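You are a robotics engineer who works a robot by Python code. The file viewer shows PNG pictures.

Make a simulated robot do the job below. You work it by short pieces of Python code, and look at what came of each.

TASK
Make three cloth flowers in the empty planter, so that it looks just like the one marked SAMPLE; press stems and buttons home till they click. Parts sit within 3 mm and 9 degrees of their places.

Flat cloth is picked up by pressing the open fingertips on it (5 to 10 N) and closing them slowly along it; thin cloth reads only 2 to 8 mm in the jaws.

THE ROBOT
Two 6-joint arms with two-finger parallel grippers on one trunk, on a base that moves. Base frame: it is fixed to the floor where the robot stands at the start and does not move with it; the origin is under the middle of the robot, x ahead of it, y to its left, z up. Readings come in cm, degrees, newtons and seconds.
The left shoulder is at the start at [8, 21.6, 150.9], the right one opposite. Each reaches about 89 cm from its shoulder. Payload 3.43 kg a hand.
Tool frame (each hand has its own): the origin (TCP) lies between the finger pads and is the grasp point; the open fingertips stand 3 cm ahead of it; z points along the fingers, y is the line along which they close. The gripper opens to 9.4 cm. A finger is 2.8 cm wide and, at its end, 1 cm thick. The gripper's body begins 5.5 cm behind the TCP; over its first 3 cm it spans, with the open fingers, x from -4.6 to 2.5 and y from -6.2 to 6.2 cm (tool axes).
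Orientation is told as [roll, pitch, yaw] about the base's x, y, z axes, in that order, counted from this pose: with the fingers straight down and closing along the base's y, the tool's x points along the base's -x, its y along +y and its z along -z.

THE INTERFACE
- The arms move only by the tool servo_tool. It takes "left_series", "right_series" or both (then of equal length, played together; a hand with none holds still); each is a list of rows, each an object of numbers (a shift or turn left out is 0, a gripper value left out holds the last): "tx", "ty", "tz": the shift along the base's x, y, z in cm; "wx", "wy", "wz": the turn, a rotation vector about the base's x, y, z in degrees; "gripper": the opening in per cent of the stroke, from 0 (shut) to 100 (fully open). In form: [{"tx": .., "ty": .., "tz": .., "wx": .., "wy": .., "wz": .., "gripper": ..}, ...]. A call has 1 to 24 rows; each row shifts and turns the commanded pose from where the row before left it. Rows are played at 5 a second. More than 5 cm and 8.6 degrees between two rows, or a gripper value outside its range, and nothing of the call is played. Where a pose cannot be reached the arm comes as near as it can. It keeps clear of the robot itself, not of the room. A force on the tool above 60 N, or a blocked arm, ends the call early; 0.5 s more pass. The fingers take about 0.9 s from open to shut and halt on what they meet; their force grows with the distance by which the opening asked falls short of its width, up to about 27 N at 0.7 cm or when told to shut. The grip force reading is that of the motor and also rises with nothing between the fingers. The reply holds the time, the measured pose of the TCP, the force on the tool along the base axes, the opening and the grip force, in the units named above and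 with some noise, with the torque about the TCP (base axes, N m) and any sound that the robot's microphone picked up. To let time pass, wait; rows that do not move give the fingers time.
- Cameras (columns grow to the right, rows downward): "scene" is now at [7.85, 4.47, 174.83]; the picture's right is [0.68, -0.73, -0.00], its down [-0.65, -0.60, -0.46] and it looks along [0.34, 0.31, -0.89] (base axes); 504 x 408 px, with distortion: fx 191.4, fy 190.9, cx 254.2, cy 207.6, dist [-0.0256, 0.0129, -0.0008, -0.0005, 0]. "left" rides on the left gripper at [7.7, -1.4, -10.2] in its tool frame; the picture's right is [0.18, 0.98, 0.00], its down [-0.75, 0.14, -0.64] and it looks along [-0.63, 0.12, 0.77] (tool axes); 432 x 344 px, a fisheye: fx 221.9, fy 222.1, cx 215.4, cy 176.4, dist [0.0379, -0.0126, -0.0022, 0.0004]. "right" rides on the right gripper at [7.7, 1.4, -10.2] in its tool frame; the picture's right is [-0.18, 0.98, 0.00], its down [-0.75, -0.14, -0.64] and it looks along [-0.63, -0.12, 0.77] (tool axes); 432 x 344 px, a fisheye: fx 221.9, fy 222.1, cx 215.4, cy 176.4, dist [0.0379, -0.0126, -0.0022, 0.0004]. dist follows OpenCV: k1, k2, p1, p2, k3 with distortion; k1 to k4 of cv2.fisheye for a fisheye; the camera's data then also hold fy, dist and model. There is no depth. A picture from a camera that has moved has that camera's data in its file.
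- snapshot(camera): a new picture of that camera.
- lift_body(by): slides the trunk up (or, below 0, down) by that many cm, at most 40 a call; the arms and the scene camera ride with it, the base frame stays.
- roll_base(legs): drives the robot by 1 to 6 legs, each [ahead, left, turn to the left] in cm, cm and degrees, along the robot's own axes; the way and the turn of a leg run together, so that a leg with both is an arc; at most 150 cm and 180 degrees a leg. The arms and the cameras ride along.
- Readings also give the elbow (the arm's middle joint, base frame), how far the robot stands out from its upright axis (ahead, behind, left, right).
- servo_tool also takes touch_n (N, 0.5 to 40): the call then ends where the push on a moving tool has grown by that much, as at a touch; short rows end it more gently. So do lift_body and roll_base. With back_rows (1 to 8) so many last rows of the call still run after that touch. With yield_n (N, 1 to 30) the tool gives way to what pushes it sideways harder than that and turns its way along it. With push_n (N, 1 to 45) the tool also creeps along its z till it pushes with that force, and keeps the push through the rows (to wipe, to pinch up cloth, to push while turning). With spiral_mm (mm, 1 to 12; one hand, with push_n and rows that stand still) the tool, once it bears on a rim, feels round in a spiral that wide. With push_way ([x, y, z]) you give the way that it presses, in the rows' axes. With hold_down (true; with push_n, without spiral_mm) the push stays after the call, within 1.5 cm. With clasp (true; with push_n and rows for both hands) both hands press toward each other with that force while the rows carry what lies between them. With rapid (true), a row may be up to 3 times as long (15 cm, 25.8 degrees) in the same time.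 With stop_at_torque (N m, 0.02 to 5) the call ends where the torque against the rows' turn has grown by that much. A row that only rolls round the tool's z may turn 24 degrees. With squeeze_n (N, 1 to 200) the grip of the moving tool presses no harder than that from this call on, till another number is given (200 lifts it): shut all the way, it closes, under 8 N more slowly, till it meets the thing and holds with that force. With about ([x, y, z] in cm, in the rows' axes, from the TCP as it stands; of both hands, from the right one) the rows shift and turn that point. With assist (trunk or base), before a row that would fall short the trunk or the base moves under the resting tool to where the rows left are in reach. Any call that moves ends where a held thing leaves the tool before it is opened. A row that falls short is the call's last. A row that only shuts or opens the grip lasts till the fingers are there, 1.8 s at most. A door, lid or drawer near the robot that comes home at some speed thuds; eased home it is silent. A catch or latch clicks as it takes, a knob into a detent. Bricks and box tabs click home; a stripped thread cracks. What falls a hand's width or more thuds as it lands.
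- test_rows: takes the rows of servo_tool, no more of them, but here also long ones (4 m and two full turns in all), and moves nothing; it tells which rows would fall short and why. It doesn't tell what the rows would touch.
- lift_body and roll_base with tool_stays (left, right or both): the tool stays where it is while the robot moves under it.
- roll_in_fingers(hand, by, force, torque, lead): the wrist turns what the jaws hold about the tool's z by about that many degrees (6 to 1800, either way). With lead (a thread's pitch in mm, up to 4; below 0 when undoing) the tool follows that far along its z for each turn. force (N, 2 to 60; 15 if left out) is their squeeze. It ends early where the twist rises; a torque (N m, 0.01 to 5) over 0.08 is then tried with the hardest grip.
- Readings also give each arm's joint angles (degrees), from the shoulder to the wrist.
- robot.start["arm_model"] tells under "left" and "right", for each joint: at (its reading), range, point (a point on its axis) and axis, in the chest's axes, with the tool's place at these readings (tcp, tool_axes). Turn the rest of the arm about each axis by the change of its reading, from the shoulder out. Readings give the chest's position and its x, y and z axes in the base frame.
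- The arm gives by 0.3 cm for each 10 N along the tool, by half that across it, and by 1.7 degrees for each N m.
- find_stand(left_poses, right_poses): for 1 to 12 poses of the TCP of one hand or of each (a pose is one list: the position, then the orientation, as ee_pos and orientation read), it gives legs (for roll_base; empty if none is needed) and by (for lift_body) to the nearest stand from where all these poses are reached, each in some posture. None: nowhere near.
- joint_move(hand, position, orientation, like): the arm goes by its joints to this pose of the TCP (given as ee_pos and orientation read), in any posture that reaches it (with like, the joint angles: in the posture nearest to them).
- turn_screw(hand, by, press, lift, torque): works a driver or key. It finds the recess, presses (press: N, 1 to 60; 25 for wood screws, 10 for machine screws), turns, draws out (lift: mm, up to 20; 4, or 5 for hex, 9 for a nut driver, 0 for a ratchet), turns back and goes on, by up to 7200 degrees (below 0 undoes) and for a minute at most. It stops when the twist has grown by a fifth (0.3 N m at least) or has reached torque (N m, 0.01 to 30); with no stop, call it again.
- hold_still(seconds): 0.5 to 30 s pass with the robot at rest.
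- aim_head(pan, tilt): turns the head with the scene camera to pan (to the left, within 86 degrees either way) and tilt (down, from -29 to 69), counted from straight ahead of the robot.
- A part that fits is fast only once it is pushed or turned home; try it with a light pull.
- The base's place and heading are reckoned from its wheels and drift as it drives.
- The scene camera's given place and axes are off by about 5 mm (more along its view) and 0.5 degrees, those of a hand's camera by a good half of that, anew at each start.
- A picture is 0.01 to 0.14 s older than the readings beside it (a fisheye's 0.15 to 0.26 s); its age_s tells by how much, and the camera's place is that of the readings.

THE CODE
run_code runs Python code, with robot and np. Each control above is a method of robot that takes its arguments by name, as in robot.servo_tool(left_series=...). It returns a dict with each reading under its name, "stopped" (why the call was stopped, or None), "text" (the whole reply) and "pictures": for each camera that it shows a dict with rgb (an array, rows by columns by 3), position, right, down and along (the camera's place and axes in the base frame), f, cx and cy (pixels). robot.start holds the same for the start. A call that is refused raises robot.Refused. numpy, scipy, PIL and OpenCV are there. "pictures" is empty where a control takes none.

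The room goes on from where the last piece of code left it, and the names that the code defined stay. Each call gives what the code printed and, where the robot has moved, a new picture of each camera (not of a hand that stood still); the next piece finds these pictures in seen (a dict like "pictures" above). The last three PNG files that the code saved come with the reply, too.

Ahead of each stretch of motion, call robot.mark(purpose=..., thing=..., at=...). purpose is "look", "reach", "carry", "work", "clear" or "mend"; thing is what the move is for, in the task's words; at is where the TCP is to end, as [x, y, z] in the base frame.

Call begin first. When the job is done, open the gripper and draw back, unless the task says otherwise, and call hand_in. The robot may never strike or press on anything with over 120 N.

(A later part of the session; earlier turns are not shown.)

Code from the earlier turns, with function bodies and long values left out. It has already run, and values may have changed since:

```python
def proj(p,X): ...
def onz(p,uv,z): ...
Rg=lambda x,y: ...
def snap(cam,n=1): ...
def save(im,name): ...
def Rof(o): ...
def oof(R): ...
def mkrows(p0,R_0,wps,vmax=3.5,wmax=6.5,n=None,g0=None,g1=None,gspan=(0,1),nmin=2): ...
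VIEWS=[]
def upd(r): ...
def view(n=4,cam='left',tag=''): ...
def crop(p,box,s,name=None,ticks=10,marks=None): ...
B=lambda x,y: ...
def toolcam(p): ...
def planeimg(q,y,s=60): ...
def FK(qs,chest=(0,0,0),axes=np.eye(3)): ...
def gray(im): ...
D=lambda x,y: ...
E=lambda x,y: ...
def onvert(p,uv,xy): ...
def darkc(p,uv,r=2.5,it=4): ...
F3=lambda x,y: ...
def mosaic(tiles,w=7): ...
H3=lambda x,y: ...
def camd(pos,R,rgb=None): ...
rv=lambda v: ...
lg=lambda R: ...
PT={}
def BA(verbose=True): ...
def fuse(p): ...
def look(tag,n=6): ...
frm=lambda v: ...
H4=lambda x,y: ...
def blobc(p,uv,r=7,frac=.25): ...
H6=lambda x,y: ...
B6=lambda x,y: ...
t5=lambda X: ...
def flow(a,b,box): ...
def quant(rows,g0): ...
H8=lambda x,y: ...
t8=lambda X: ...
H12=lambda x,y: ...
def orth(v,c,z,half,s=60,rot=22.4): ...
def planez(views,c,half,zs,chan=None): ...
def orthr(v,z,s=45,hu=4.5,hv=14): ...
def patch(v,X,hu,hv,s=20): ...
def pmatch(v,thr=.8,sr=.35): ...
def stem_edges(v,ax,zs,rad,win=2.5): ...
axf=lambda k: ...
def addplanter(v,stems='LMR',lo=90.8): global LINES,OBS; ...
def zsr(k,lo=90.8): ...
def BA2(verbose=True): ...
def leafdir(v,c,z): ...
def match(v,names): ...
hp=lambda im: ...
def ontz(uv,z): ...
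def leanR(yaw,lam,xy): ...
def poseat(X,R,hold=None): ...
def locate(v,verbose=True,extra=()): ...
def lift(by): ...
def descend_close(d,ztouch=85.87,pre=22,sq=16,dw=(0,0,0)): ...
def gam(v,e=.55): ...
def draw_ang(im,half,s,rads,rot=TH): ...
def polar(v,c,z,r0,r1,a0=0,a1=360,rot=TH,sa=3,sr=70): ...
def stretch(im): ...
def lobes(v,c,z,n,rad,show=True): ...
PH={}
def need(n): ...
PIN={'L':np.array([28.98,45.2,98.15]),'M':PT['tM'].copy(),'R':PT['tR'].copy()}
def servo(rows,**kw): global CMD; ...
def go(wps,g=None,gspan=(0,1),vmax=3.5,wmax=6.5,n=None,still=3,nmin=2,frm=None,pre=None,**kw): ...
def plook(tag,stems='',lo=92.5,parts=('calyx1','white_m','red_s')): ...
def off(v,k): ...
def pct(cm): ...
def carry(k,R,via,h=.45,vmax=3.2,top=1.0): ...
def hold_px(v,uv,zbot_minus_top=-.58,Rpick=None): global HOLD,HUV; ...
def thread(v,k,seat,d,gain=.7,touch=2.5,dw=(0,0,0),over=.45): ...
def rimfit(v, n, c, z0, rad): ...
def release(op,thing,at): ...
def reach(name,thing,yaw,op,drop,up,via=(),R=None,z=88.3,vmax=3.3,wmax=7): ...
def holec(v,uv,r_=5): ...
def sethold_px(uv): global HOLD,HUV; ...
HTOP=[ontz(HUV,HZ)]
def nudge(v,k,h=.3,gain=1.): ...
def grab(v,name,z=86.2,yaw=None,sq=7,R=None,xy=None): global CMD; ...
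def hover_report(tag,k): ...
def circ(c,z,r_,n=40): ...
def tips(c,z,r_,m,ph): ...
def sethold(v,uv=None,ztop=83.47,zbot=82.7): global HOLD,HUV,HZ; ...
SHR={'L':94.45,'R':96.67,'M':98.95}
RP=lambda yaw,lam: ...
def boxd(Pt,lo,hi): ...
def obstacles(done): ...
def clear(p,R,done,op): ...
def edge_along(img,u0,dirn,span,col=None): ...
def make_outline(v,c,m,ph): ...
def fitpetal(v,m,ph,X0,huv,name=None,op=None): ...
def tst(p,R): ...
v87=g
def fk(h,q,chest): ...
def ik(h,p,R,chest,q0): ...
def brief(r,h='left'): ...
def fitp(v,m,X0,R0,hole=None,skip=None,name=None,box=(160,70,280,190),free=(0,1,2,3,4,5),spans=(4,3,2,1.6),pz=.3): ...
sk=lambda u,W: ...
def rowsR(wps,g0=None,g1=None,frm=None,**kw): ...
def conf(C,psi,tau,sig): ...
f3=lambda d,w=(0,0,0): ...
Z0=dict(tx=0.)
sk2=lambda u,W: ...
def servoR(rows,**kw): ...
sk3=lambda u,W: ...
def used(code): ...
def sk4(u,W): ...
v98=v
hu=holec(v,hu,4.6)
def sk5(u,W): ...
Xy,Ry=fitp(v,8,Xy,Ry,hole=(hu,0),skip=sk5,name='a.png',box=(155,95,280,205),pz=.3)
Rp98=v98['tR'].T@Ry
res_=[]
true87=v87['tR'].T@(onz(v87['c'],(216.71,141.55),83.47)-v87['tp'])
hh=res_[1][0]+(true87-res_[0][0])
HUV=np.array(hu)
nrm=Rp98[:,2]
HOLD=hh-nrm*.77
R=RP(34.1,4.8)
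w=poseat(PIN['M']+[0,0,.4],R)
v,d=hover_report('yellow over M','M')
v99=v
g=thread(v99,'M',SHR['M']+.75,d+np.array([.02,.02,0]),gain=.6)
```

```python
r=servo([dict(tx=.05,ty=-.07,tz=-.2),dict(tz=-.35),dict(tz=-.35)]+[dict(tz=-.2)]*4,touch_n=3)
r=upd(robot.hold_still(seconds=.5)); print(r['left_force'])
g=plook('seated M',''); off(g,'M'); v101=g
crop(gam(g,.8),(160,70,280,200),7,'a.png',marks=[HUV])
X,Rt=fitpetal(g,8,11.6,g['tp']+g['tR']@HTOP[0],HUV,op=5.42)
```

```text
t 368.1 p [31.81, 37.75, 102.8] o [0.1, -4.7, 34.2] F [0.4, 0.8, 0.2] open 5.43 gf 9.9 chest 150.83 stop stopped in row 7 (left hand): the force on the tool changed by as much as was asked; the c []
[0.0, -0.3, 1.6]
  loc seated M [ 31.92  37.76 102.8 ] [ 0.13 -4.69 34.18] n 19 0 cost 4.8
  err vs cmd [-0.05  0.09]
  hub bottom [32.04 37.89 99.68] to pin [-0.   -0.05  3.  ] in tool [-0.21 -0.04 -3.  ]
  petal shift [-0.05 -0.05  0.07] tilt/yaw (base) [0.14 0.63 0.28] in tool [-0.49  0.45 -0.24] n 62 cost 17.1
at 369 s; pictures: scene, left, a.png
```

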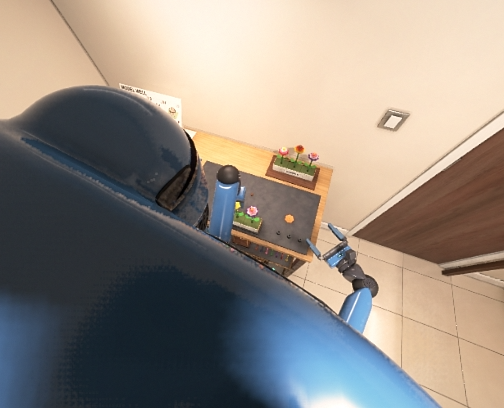

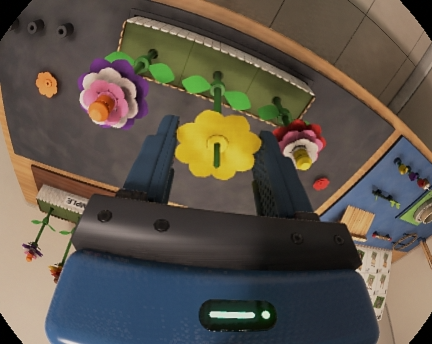

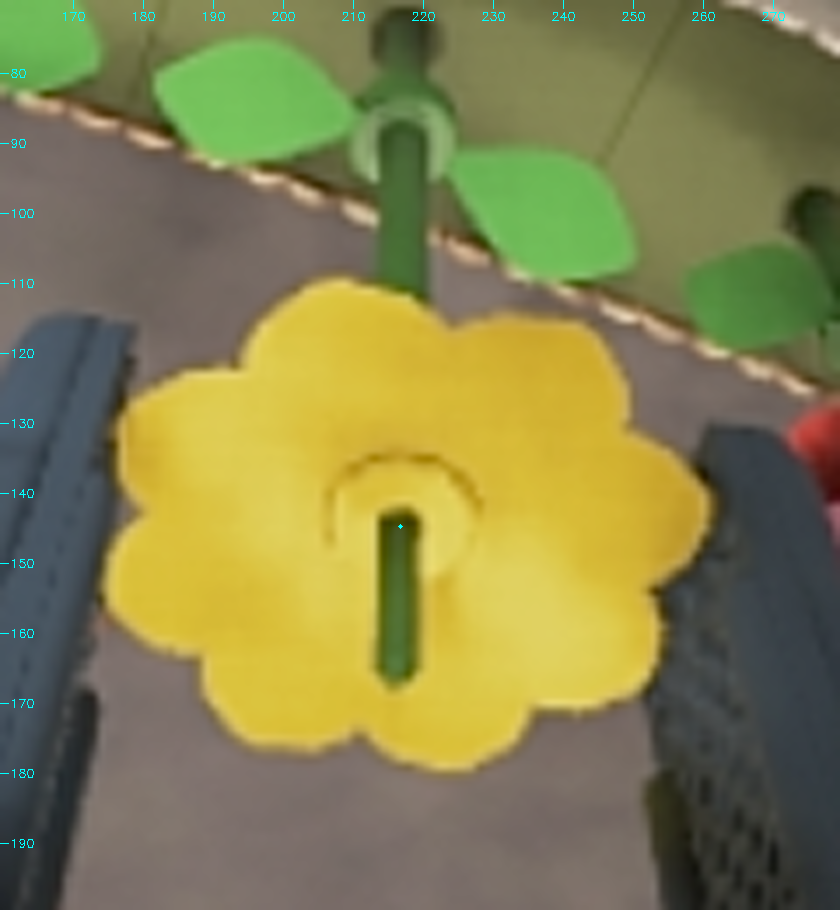

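```python
CMD=v101['tp'][:2].copy()
r=release(6.5,'big yellow petal',[31.92,37.76,106.3])
v=reach('orange','middle orange petal',25.8,5.8,0,(106.3,(0,-5.5,34.2)),via=[(np.array([41.5,33.5,105.8]),(0,-6,31),2.5)],R=RP(25.8,6)); v102=v
```

```text
t 369.6 p [31.82, 37.75, 102.77] o [0.1, -4.7, 34.2] F [0.5, 0.3, 0.0] open 6.48 gf 0.0 chest 150.83 stop  []
t 373.0 p [50.26, 18.23, 88.04] o [0.1, -6.3, 25.8] F [-0.4, 0.2, 0.6] open 5.78 gf 0.1 chest 150.83 stop  []
over orange tool [50.33 18.25 88.06] [ 0.14 -6.24 25.81]
orange [-0.2  0.4]; 
  loc over orange [50.31 18.25 88.05] [ 0.14 -6.23 25.81] n 1 0 cost 2.3
  err [-0.02 -0.04]
  lobes (7, np.float64(38.184432070399076)) 38.65910805960952
at 373 s; pictures: scene, left, a.png
```

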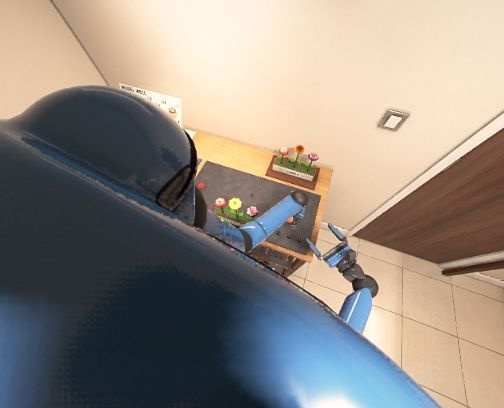

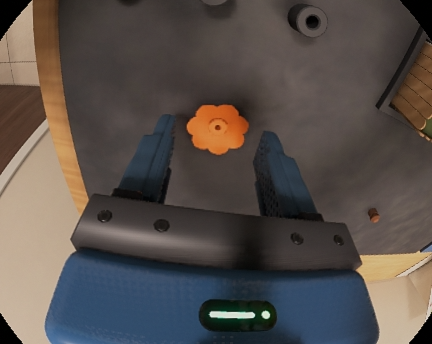

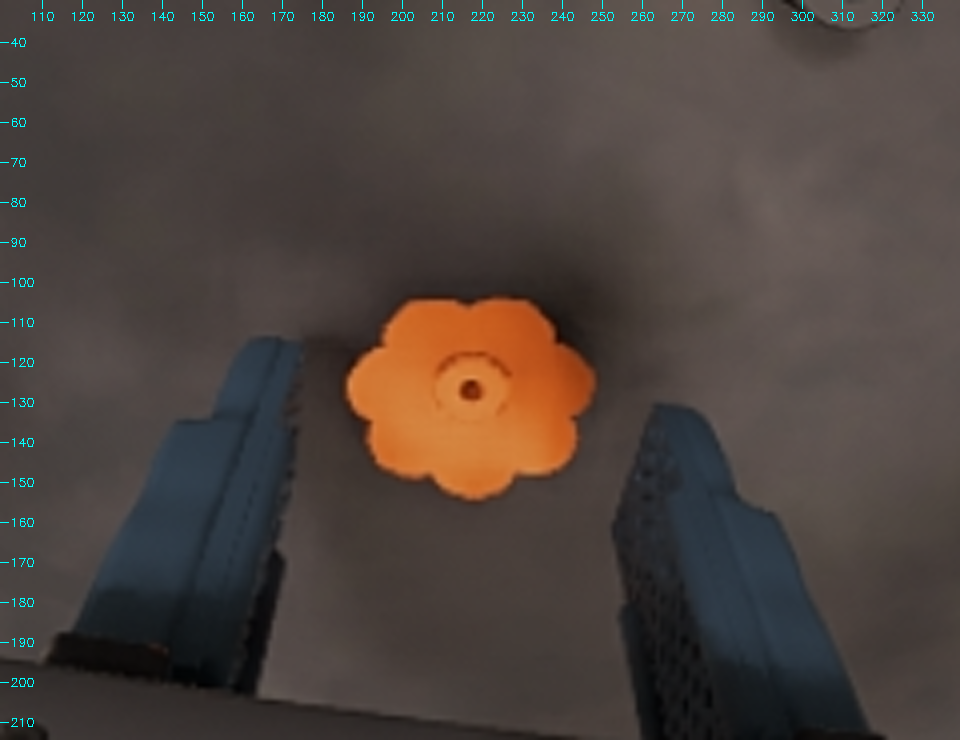

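```python
robot.mark(purpose='reach',thing='middle orange petal',at=[50.33,18.29,86.2])
g=grab(v102,'orange',z=86.2,R=RP(25.5,6)); v103=g; print(g['tp'])
r=servo([dict(gripper=0),Z0],squeeze_n=12)
g=look('firm'); locate(g); v104=g; print(holec(g,HUV),HUV)
X,Rt=fitpetal(g,7,38.4,g['tp']+g['tR']@HTOP[0],holec(g,HUV),name='b.png',op=4.37)
```

```text
move [ 0.02  0.06 -1.85] [-0.23  0.14 -0.33]
t 374.3 p [50.21, 18.41, 86.45] o [0.0, -5.6, 25.4] F [0.2, 0.1, 0.0] open 5.78 gf 0.0 chest 150.83 stop  []
t 376.5 p [50.4, 18.47, 86.38] o [-0.3, -5.7, 25.4] F [0.0, 0.0, -0.7] open 4.41 gf 7.6 chest 150.83 stop  []
grip orange tool [50.37 18.45 86.4 ] [-0.36 -5.69 25.39]

  loc grip orange [50.37 18.45 86.4 ] [-0.36 -5.69 25.39] n 0 0 cost 1.3
  hole px [217.88 140.71] bottom [0.08 0.1  3.71]
[50.37 18.45 86.4 ]
t 377.2 p [50.42, 18.47, 86.35] o [-0.3, -5.7, 25.4] F [-0.5, -0.5, 0.7] open 4.39 gf 10.7 chest 150.83 stop  []
firm tool [50.38 18.45 86.37] [-0.36 -5.69 25.39]
  loc firm [50.38 18.45 86.37] [-0.36 -5.69 25.39] n 0 0 cost 1.2
[217.87 140.75] [217.88 140.71]
  petal shift [-0.03 -0.02  0.03] tilt/yaw (base) [ 0.91  0.06 -0.52] in tool [-0.79 -0.33  0.61] n 56 cost 16.0
at 377 s; pictures: scene, left, a.png, b.png
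```

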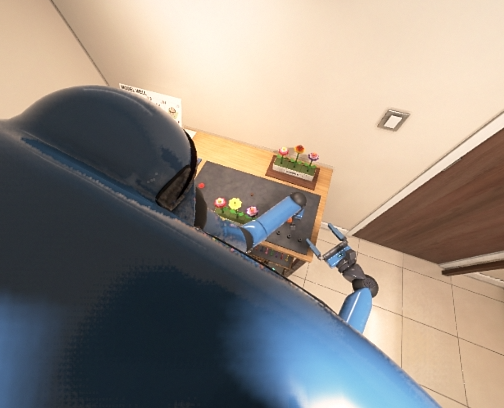

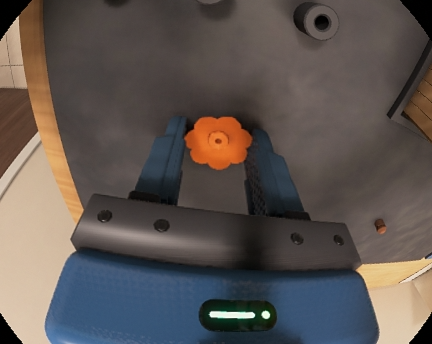

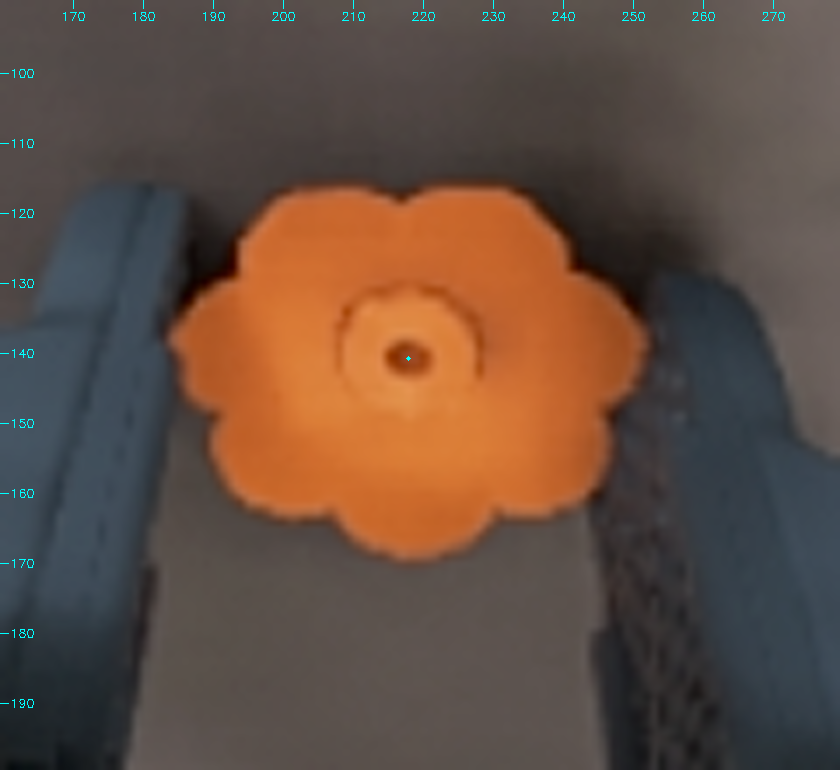

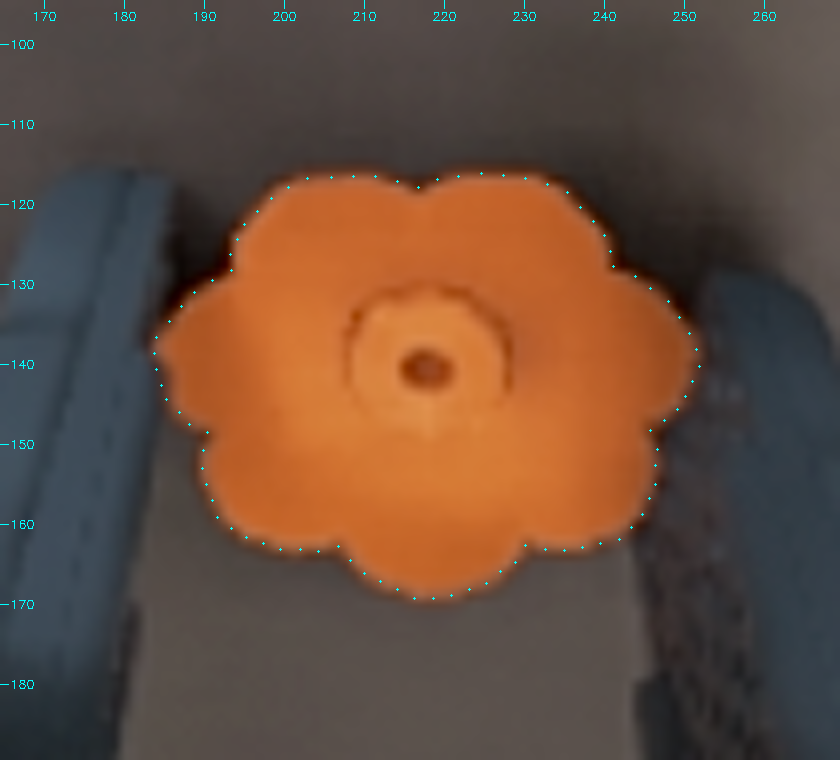

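```python
R=rv([0,0,15.8])@v104['tR']; w=poseat(PIN['M']+[0,0,.4],R); print(w)
CMD=v104['tp'][:2].copy()
robot.mark(purpose='carry',thing='middle orange petal',at=[float(a) for a in w[0]])
r=carry('M',R,[(np.array([50,20,93]),(-.3,-5.7,27),3),(np.array([42.5,35,106.7]),(-.3,-5.7,38),3)],top=.3,h=.4,vmax=3.0)
v,d=hover_report('orange over M','M'); v105=v
X,Rt=fitpetal(v,7,2.6,v['tp']+v['tR']@HTOP[0],holec(v,HUV),op=4.37)
```

```text
(array([ 31.88,  37.59, 106.78]), array([-0.36, -5.69, 41.19]))
t 380.9 p [31.81, 37.56, 106.91] o [-0.4, -5.9, 41.4] F [0.7, 0.5, 0.5] open 4.39 gf 10.9 chest 150.83 stop  []
  loc orange over M [ 31.83  37.58 106.96] [-0.35 -5.88 41.41] n 15 0 cost 4.7
  err vs cmd [-0.05 -0.01]
  hole now [217.88 141.04] was [217.88 140.71]
  hub bottom [ 32.    37.84 103.26] to pin [ 0.04 -0.   -0.58] in tool [ 0.03 -0.02  0.58]
  petal shift [0. 0. 0.] tilt/yaw (base) [ 1.05  0.41 -0.04] in tool [-1.05 -0.39  0.15] n 56 cost 18.1
at 381 s; pictures: scene, left, a.png
```

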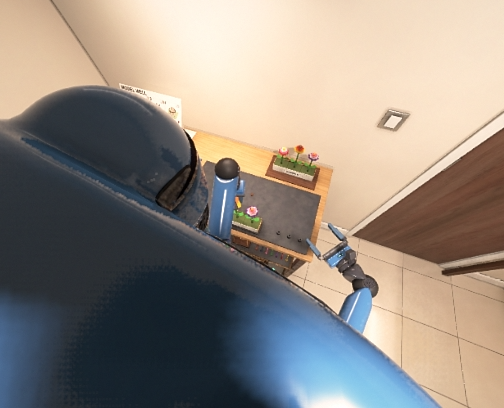

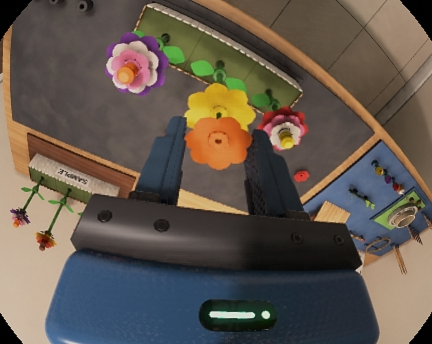

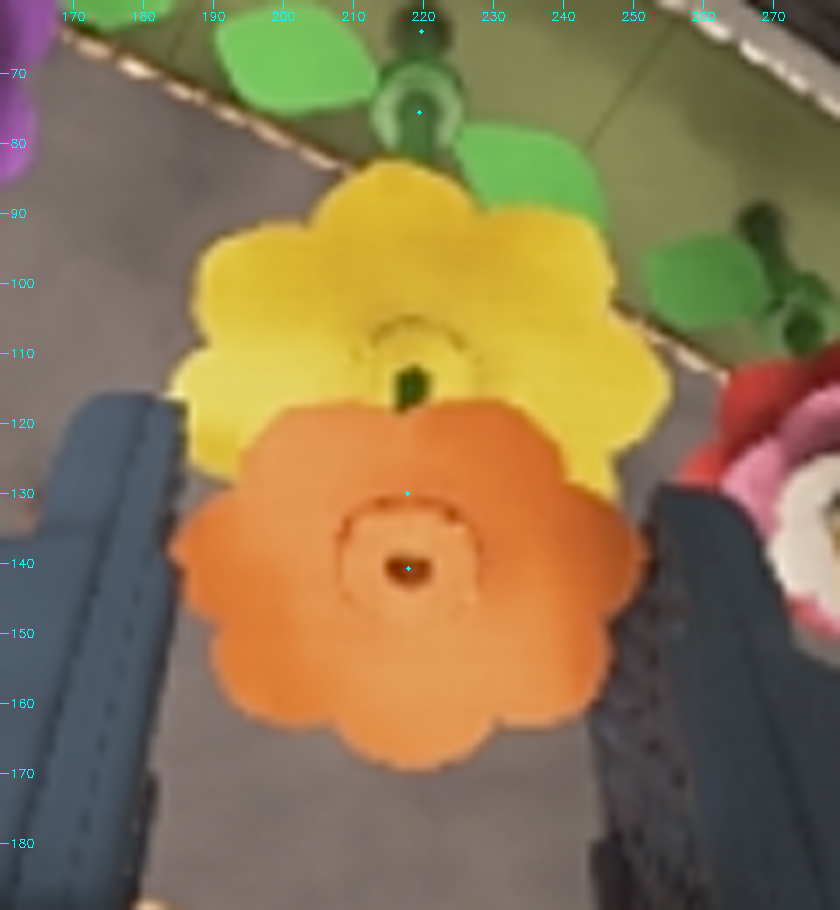

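```python
robot.mark(purpose='carry',thing='middle orange petal',at=[31.88,37.59,104.5])
g=thread(v105,'M',100.8,d,gain=.6,over=0); v106=g
crop(gam(g,.8),(160,70,280,200),7,'a.png',marks=[HUV])
X,Rt=fitpetal(g,7,2.6,g['tp']+g['tR']@HTOP[0],HUV,op=4.37)
```

```text
t 383.0 p [31.78, 37.52, 104.27] o [-0.4, -5.9, 41.4] F [-0.1, -0.3, 0.2] open 4.39 gf 10.2 chest 150.83 stop  []
  F [-0.2, 1.2, 0.7]
  loc threaded M [ 31.81  37.53 104.4 ] [-0.36 -5.88 41.39] n 16 0 cost 7.2
  err vs cmd [-0.09 -0.06]
  hub bottom [ 31.99  37.79 100.7 ] to pin [0.05 0.05 1.98] in tool [-0.28 -0.01 -1.97]
  petal shift [-0.03 -0.03  0.05] tilt/yaw (base) [1.02 0.53 0.03] in tool [-1.11 -0.28  0.08] n 56 cost 16.5
at 384 s; pictures: scene, left, a.png
```

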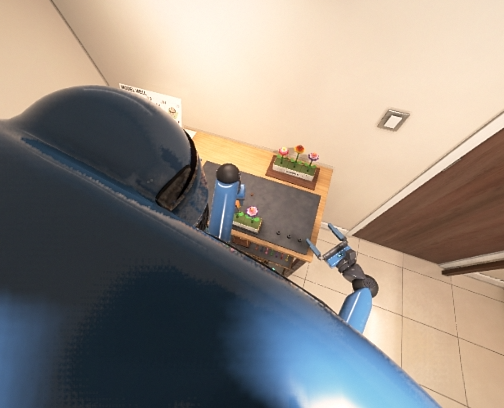

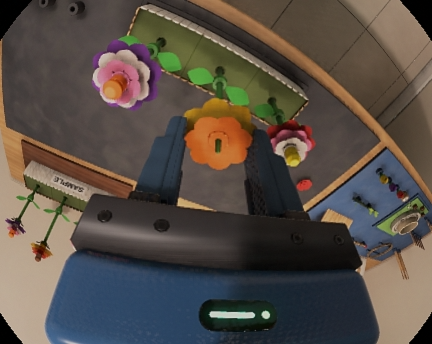

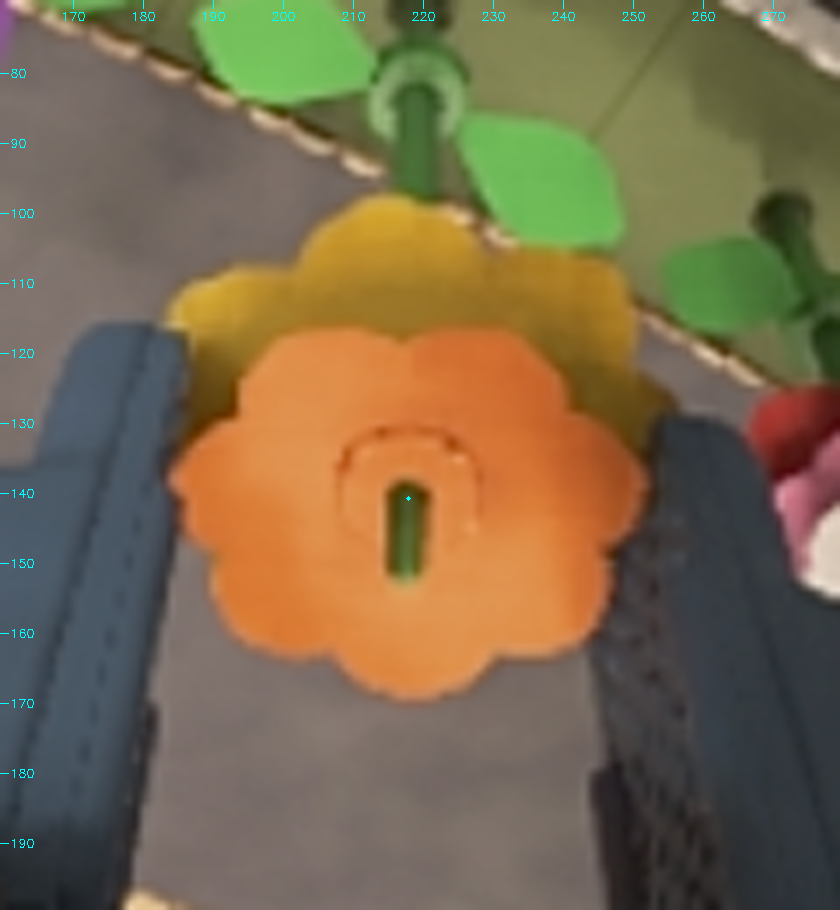

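```python
CMD=v106['tp'][:2].copy()
r=release(5.3,'middle orange petal',[31.81,37.53,106.4])
g=plook('orange released',''); v107=g
Xo=np.r_[PIN['M'][:2],SHR['M']+1.5+.77]; hu=proj(g['c'],[Xo])[0]
v=g
Xo,Ro=fitp(g,7,Xo,rv([0,0,2.6]),skip=lambda u,W:(g['tR'].T@(W-g['tp']))[1]<-2.2,name='b.png',box=(160,80,280,190),pz=.3)
print('expected z',SHR['M']+1.5+.77)
assert abs(Xo[2]-(SHR['M']+2.27))<.4
v=reach('red_s','small red petal',34.3,4.6,5,(106.4,),via=[(np.array([34,50,105.5]),(0,-6,38),3)],R=RP(34.3,6)); v108=v
```

```text
t 384.5 p [31.79, 37.53, 104.26] o [-0.4, -5.9, 41.4] F [-0.2, -0.2, -0.9] open 5.27 gf 0.0 chest 150.83 stop  []
  loc orange released [ 31.82  37.53 104.36] [-0.35 -5.88 41.39] n 16 0 cost 8.0
  err vs cmd [ 0.01 -0.  ]
  hub top [ 31.97  37.75 101.21] normal [-0.05 -0.04  1.  ] phase 2.8 n 75 cost 43.0
expected z 101.22
t 387.6 p [32.4, 67.91, 93.28] o [0.1, -5.7, 34.5] F [0.5, -0.7, -0.6] open 4.53 gf 0.1 chest 150.83 stop  []
t 388.7 p [32.44, 67.87, 88.34] o [0.1, -5.8, 34.5] F [-0.5, 0.3, -0.3] open 4.53 gf 0.1 chest 146.01 stop  []
over red_s tool [32.52 67.84 88.31] [ 0.14 -5.7  34.5 ]
red_s [-0.6  0.3]; 
  loc over red_s [32.48 67.85 88.3 ] [ 0.15 -5.7  34.5 ] n 1 0 cost 1.5
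  err [-0.02  0.17]
  lobes (6, np.float64(36.63677538333516)) 34.267631244135075
at 389 s; pictures: scene, right, left, b.png, a.png
```

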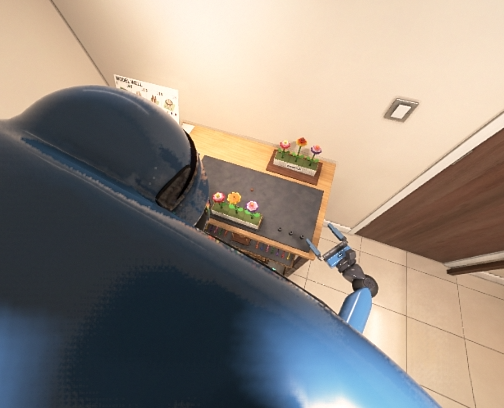

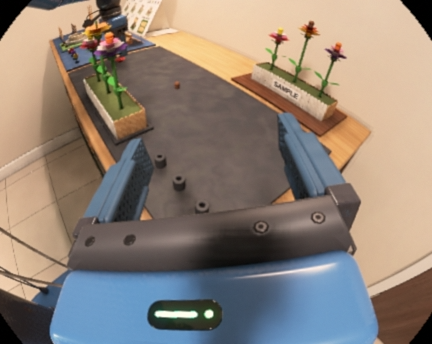

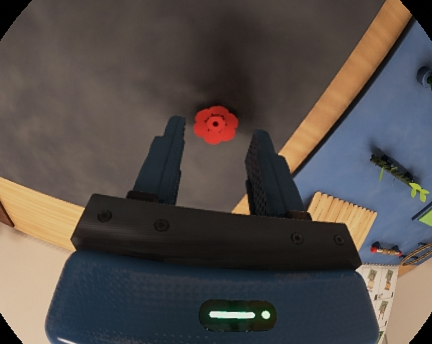

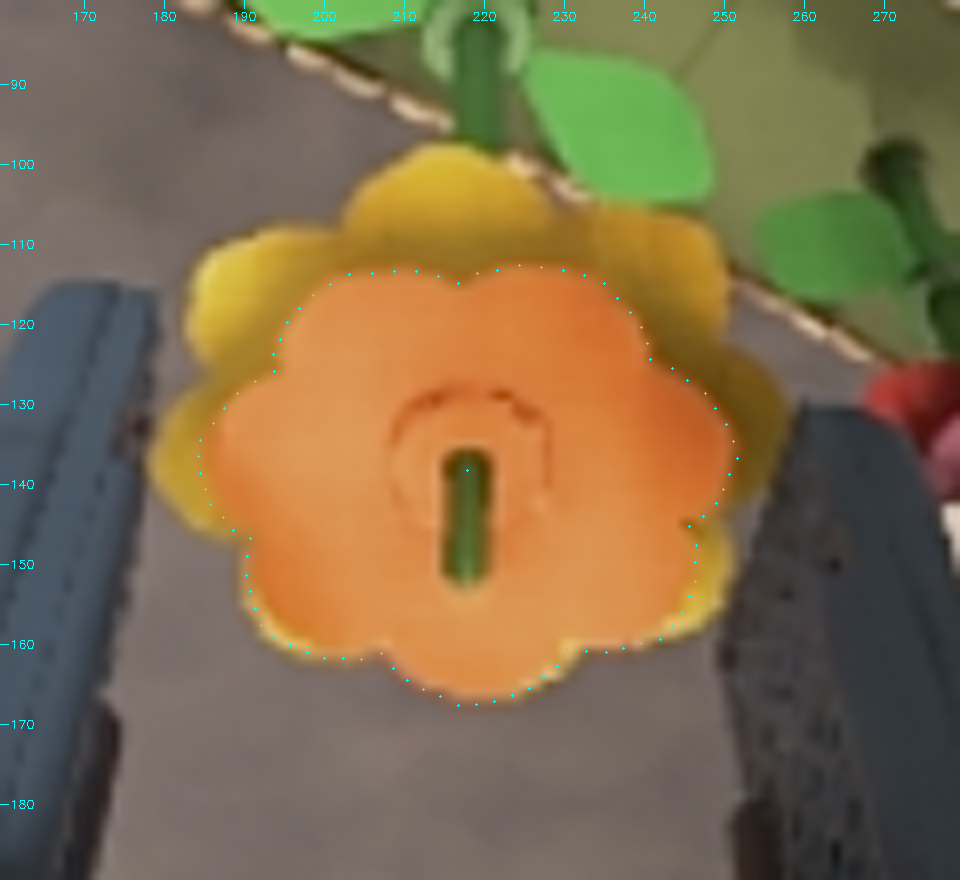

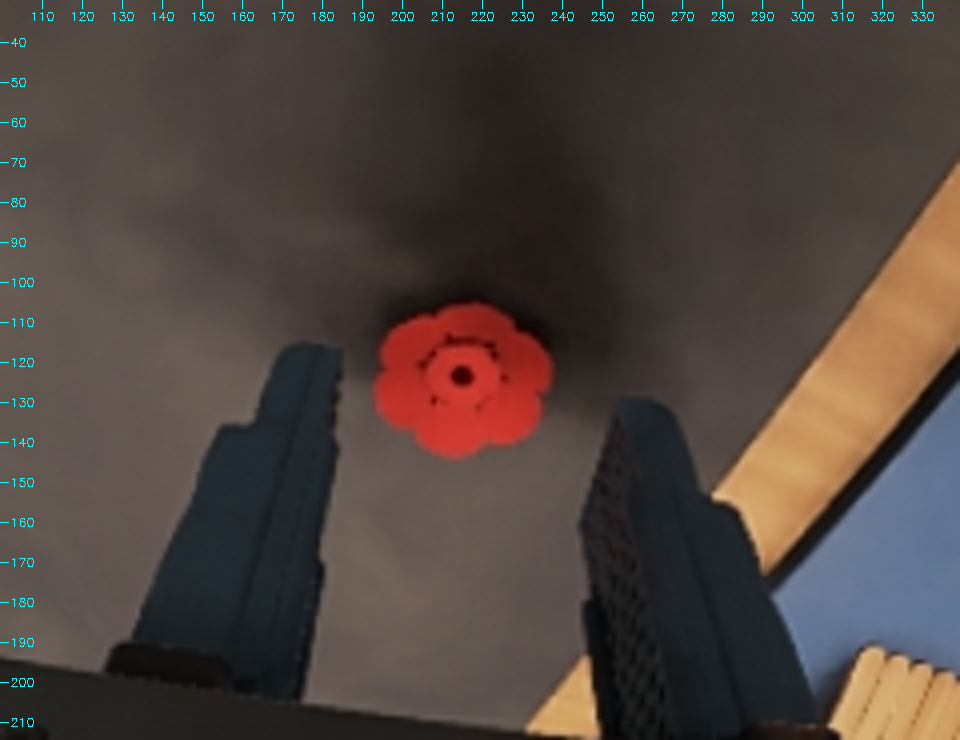

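```python
v=v108; hu=holec(v,darkc(v,proj(v['c'],PT['red_s'])[0],4.5),4.6); X0=onz(v['c'],hu,83.47)
Xs,Rs=fitp(v,6,X0,rv([0,0,35]),hole=(hu,0),free=(0,1,2,5),pz=.1); phs=np.degrees(np.arctan2(Rs[1,0],Rs[0,0]))%60; print(X0,phs)
assert abs(phs-35)<4
robot.mark(purpose='reach',thing='small red petal',at=[32.5,67.7,86.13])
g=grab(v108,'red_s',z=86.13,R=RP(phs,6),xy=X0); v109=g; print(g['tp'])
r=servo([dict(gripper=0),Z0],squeeze_n=12)
g=look('firm'); locate(g); v110=g; print(holec(g,HUV),HUV)
X,Rt=fitpetal(g,6,phs,g['tp']+g['tR']@HTOP[0],holec(g,HUV),name='b.png',op=3.12)
```

```text
hub top [32.71 67.85 83.5 ] normal [-0. -0.  1.] phase 34.2 n 66 cost 15.6
[32.67 67.8  83.47] 34.171342872709474
  move [-0.01 -0.19 -2.17] [ 0.05 -0.33 -0.35]
t 390.5 p [32.53, 67.64, 86.17] o [0.1, -6.1, 34.1] F [-0.4, 0.2, 0.0] open 4.53 gf 0.0 chest 146.01 stop  []
t 392.7 p [32.56, 67.66, 86.19] o [0.2, -6.1, 34.1] F [0.0, -0.4, 0.5] open 3.15 gf 7.3 chest 146.01 stop  []
grip red_s tool [32.58 67.64 86.21] [ 0.15 -6.09 34.02]

  loc grip red_s [32.58 67.64 86.21] [ 0.15 -6.08 34.02] n 0 0 cost 2.5
  hole px [216.62 142.92] bottom [0.   0.02 3.53]
[32.58 67.64 86.21]
t 393.4 p [32.58, 67.67, 86.15] o [0.1, -6.1, 34.1] F [-0.9, 0.7, -0.1] open 3.1 gf 10.5 chest 146.01 stop  []
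firm tool [32.6  67.65 86.17] [ 0.1  -6.08 34.02]
  loc firm [32.6  67.65 86.17] [ 0.1  -6.08 34.03] n 0 0 cost 1.7
[216.7  142.93] [216.62 142.92]
  petal shift [0.03 0.03 0.06] tilt/yaw (base) [-3.14 -3.53  0.43] in tool [ 4.51 -1.16 -0.92] n 40 cost 12.2
at 393 s; pictures: scene, left, a.png, b.png
```

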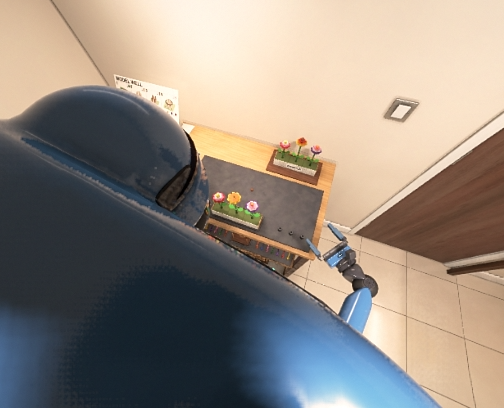

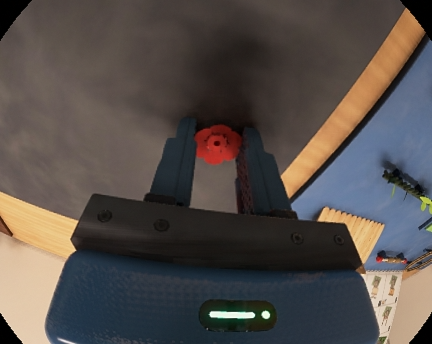

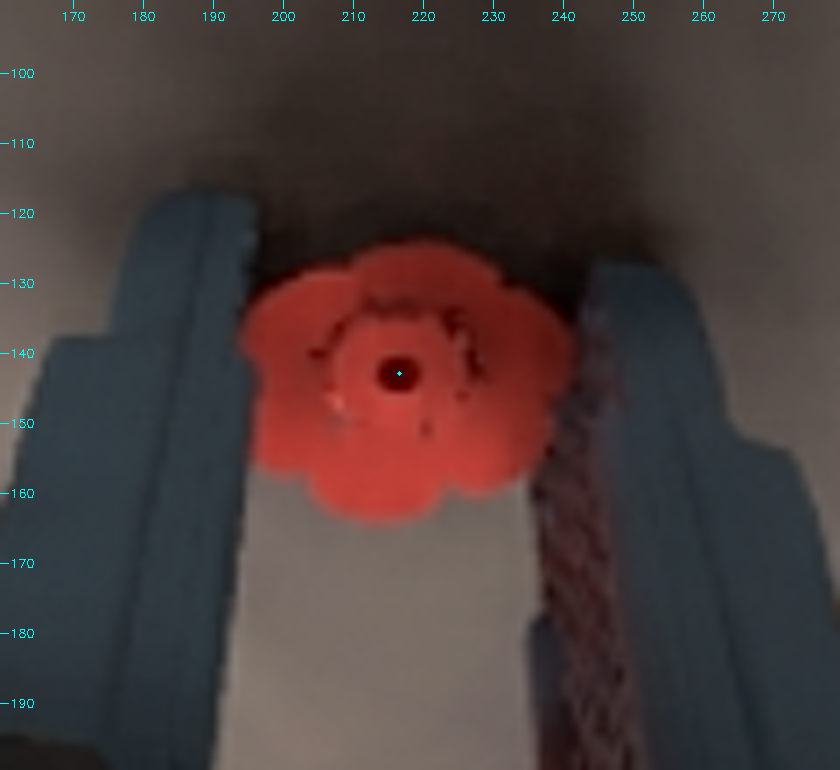

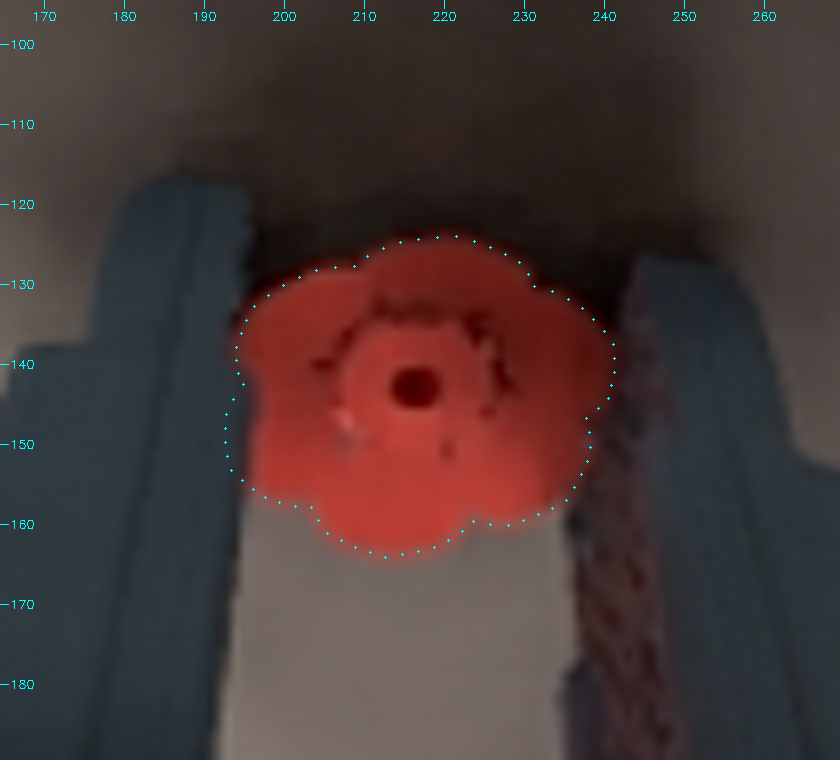

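```python
for vv in (v109,v110):
    X,Rt=fitpetal(vv,6,phs,vv['tp']+vv['tR']@HTOP[0],holec(vv,HUV),op=3.12)
v=v108; fitp(v,6,X0,rv([0,0,34.2]),hole=(hu,0),pz=.1)
old=[x for x in VIEWS if x.get('tag','').startswith('grip') and x['tag'].endswith('_s')]
for x in old:
    nm=x['tag'][5:]; h_=holec(x,darkc(x,(216.6,143),6.5)); X,Rt=fitpetal(x,6,PH[nm],onz(x['c'],h_,83.47),h_,op=3.12); print(nm,x['tp'],x['open'])
a_=crop(gam(v109,.8),(185,115,250,175),8); b_=crop(gam(v110,.8),(185,115,250,175),8); save(np.hstack([a_,b_]),'a.png')
```

```text
petal shift [0.01 0.01 0.09] tilt/yaw (base) [-3.25 -3.31  0.38] in tool [ 4.48 -0.92 -0.86] n 40 cost 11.4
  petal shift [0.03 0.03 0.06] tilt/yaw (base) [-3.14 -3.53  0.43] in tool [ 4.51 -1.16 -0.92] n 40 cost 12.2
  hub top [32.73 67.87 83.46] normal [-0.01 -0.    1.  ] phase 34.0 n 66 cost 13.0
  petal shift [-0.04  0.01  0.14] tilt/yaw (base) [-8.1  -0.56  1.74] in tool [ 8.08  0.75 -1.77] n 39 cost 14.4
white_s [52.27 53.12 86.03] 3.12
  petal shift [0.01 0.06 0.04] tilt/yaw (base) [-1.25 -1.88  0.76] in tool [ 1.95 -1.02 -0.89] n 39 cost 15.1
pink_s [45.05 72.01 86.09] 3.13
  petal shift [0.02 0.02 0.08] tilt/yaw (base) [-3.2  -3.4   0.43] in tool [ 4.48 -1.03 -0.91] n 40 cost 11.3
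red_s [32.58 67.64 86.21] 3.15
at 393 s; pictures: a.png
```

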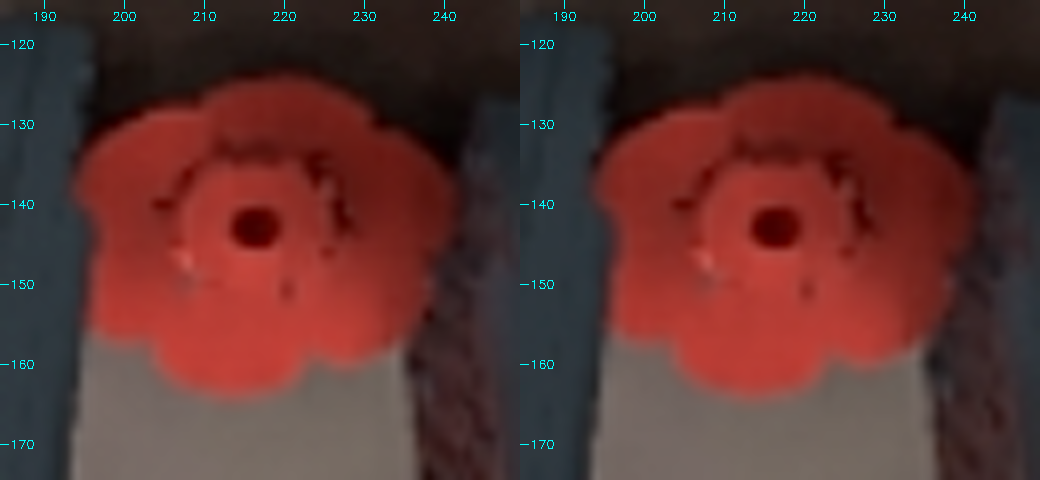

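```python
R=rv([0,0,51.3-34.4])@v110['tR']; w=poseat(PIN['M']+[0,0,.4],R); print(w)
CMD=v110['tp'][:2].copy()
robot.mark(purpose='carry',thing='small red petal',at=[float(a) for a in w[0]])
r=lift(4.9); assert 3.0<r['left_opening']<3.2
r=carry('M',R,[(np.array([35.5,58,102]),(0,-6.1,40),3),(np.array([36.5,44.5,106.7]),(0,-6.1,49),3)],top=.3,h=.4,vmax=3.0)
v,d=hover_report('red over M','M'); v111=v
X,Rt=fitpetal(v,6,51.3,v['tp']+v['tR']@HTOP[0],holec(v,HUV),op=3.12,name='b.png')
```

```text
(array([ 31.83,  37.54, 106.59]), array([ 0.1 , -6.08, 50.93]))
t 394.6 p [32.52, 67.77, 90.95] o [0.1, -6.1, 34.1] F [0.3, -0.5, 0.9] open 3.1 gf 10.5 chest 150.74 stop  []
t 398.3 p [31.61, 37.65, 106.67] o [0.0, -6.0, 50.7] F [-1.2, -0.2, -0.2] open 3.1 gf 9.9 chest 150.75 stop  []
  loc red over M [ 31.73  37.51 106.73] [-0.03 -6.01 50.69] n 11 0 cost 6.3
  err vs cmd [-0.1  -0.02]
  hole now [216.57 143.07] was [216.62 142.92]
  hub bottom [ 31.95  37.81 103.22] to pin [ 0.09  0.03 -0.54] in tool [-0.03 -0.05  0.54]
  petal shift [0.04 0.06 0.03] tilt/yaw (base) [-1.81 -3.37  0.71] in tool [ 3.66 -0.73 -1.09] n 38 cost 12.7
at 398 s; pictures: scene, right, left, a.png, b.png
```

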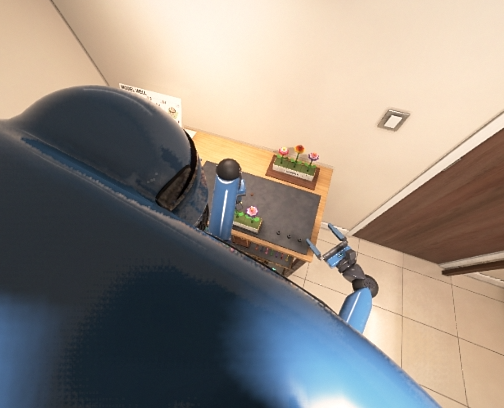

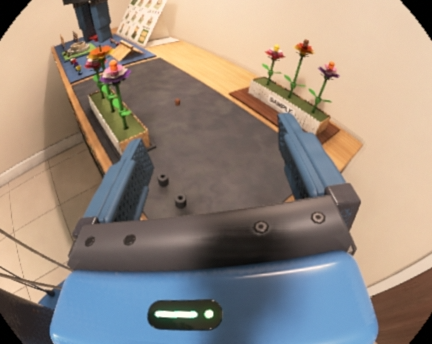

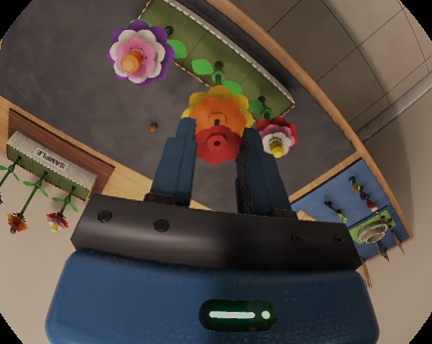

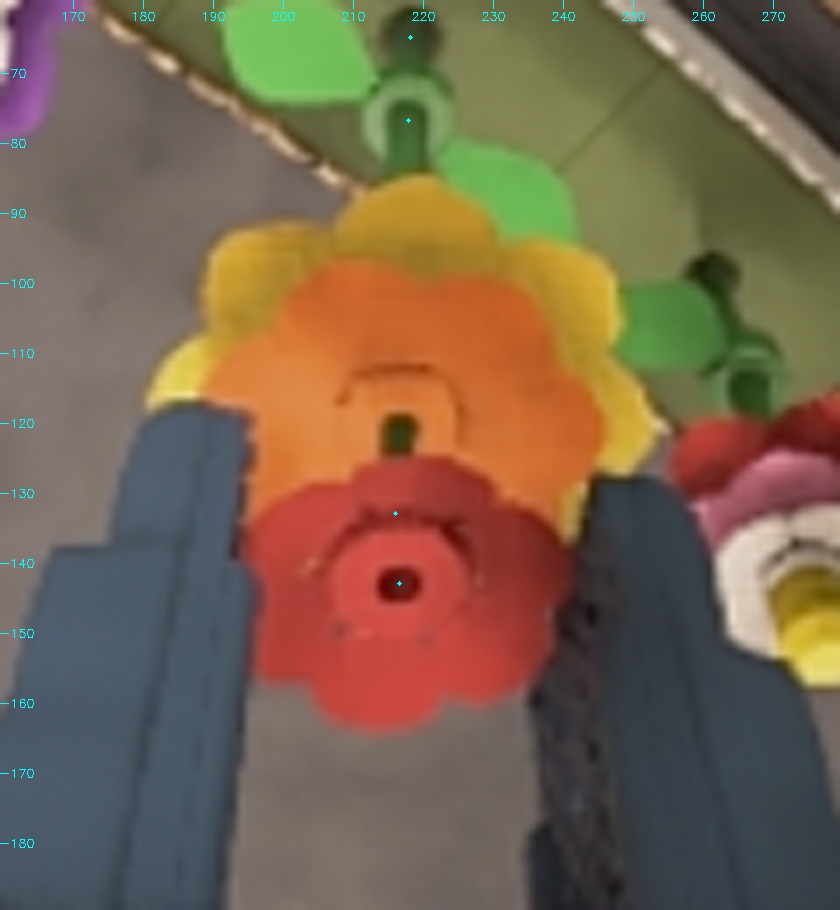

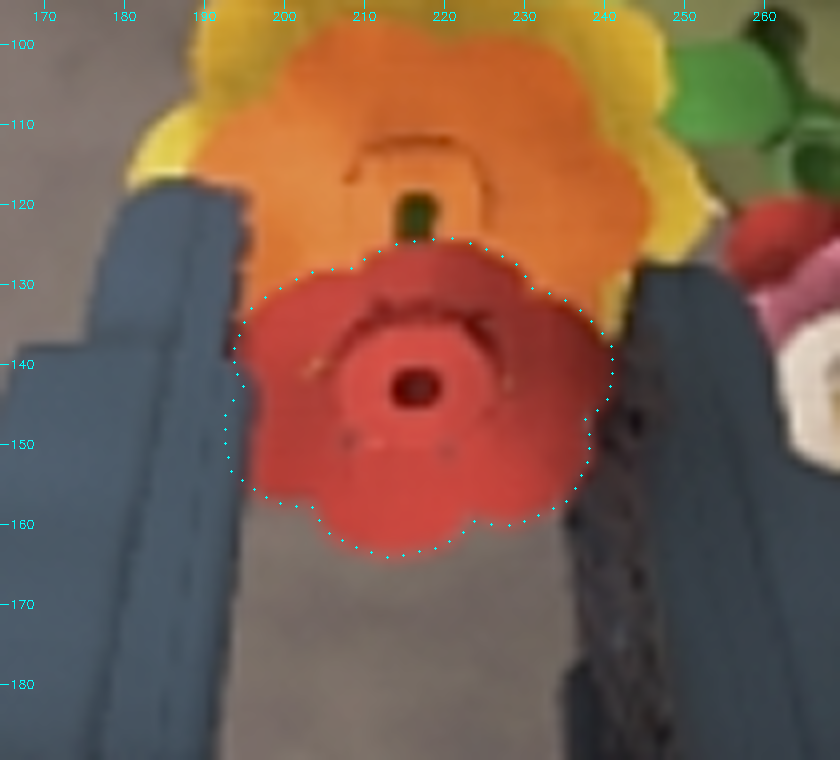

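```python
robot.mark(purpose='carry',thing='small red petal',at=[31.83,37.54,105.25])
g=thread(v111,'M',101.75,np.array([.075,.04,0]),gain=.7,over=0); v112=g
crop(gam(g,.8),(160,70,280,200),7,'a.png',marks=[HUV,proj(g['c'],[PIN['M']])[0]])
X,Rt=fitpetal(g,6,51.3,g['tp']+g['tR']@HTOP[0],HUV,op=3.12)
```

```text
t 400.1 p [31.71, 37.61, 105.68] o [0.1, -6.1, 50.7] F [1.1, 1.6, 0.7] open 3.1 gf 10.5 chest 150.74 stop stopped in row 6 (left hand): the force on the tool changed by as much as was asked; the c []
  F [-0.4, 1.3, 0.7]
  loc threaded M [ 31.8   37.55 105.7 ] [ 0.01 -6.02 50.62] n 12 0 cost 2.8
  err vs cmd [-0.08 -0.01]
  hub bottom [ 32.01  37.85 102.19] to pin [ 0.03 -0.01  0.49] in tool [-0.06 -0.03 -0.48]
  petal shift [ 0.07  0.11 -0.04] tilt/yaw (base) [-1.27 -4.57 -0.11] in tool [ 4.32 -1.91 -0.35] n 32 cost 16.0
at 401 s; pictures: scene, left, a.png
```

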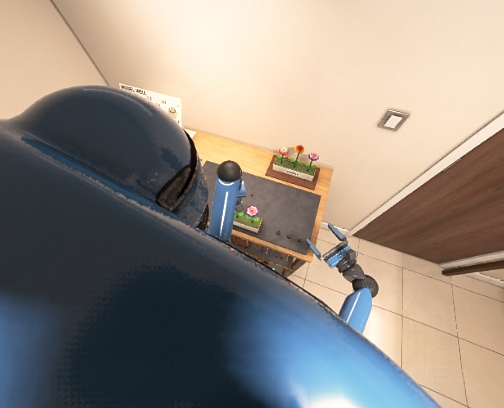

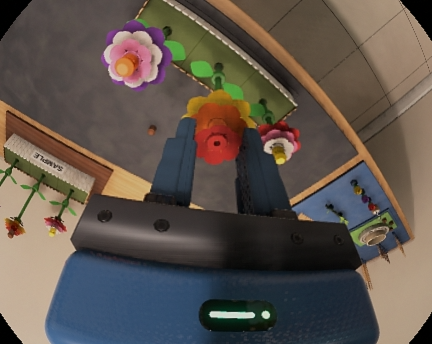

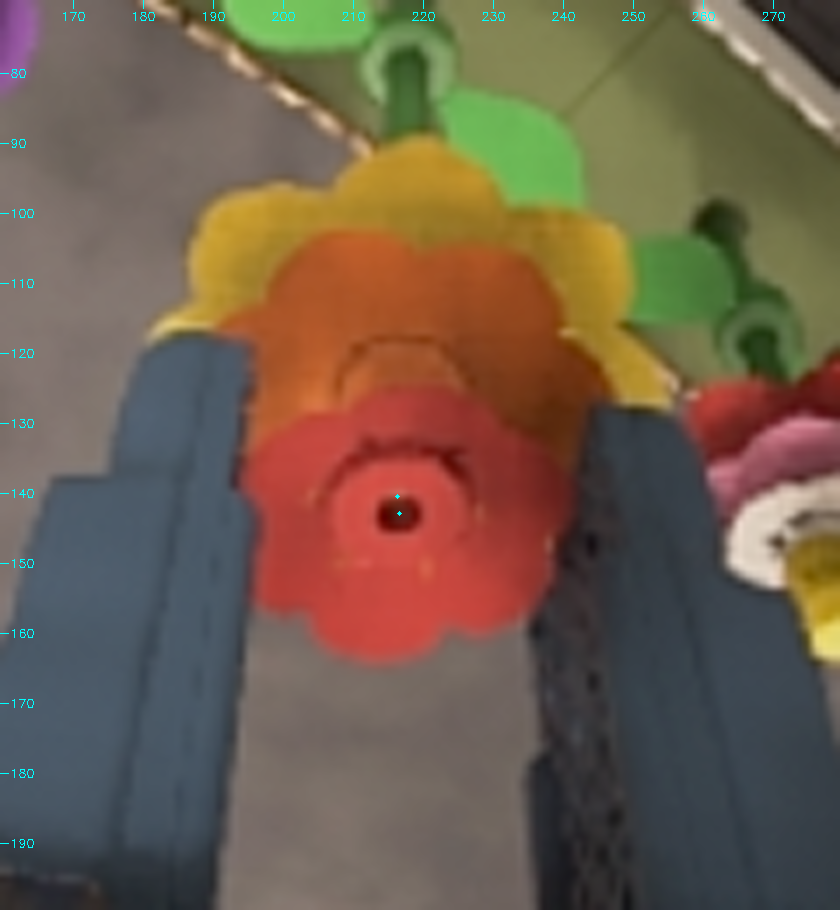

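```python
w_=np.array([.9,2.0,0]); h_=v112['tR']@np.array([0,0,3.15]); sh_=h_-rv(w_)@h_; print(sh_)
r=servo([f3(sh_+[.03,.05,-.12],w_),dict(tz=-.15),dict(tz=-.15)],touch_n=3.5)
r=upd(robot.hold_still(seconds=.5)); print(r['left_force'])
g=plook('red lower',''); off(g,'M'); v113=g
crop(gam(g,.8),(160,70,280,200),7,'a.png',marks=[HUV,proj(g['c'],[PIN['M']])[0]])
```

```text
[ 0.11 -0.05  0.  ]
t 401.5 p [31.89, 37.72, 105.2] o [1.9, -6.0, 50.5] F [-1.4, 1.4, -0.5] open 3.1 gf 10.2 chest 150.71 stop  []
[-1.0, 2.2, 0.0]
  loc red lower [ 31.96  37.54 105.25] [ 2.02 -5.91 50.49] n 12 0 cost 7.4
  err vs cmd [-0.06 -0.02]
  hub bottom [ 32.08  37.91 101.74] to pin [-0.04 -0.07  0.94] in tool [-0.02  0.02 -0.94]
at 402 s; pictures: scene, left, a.png
```

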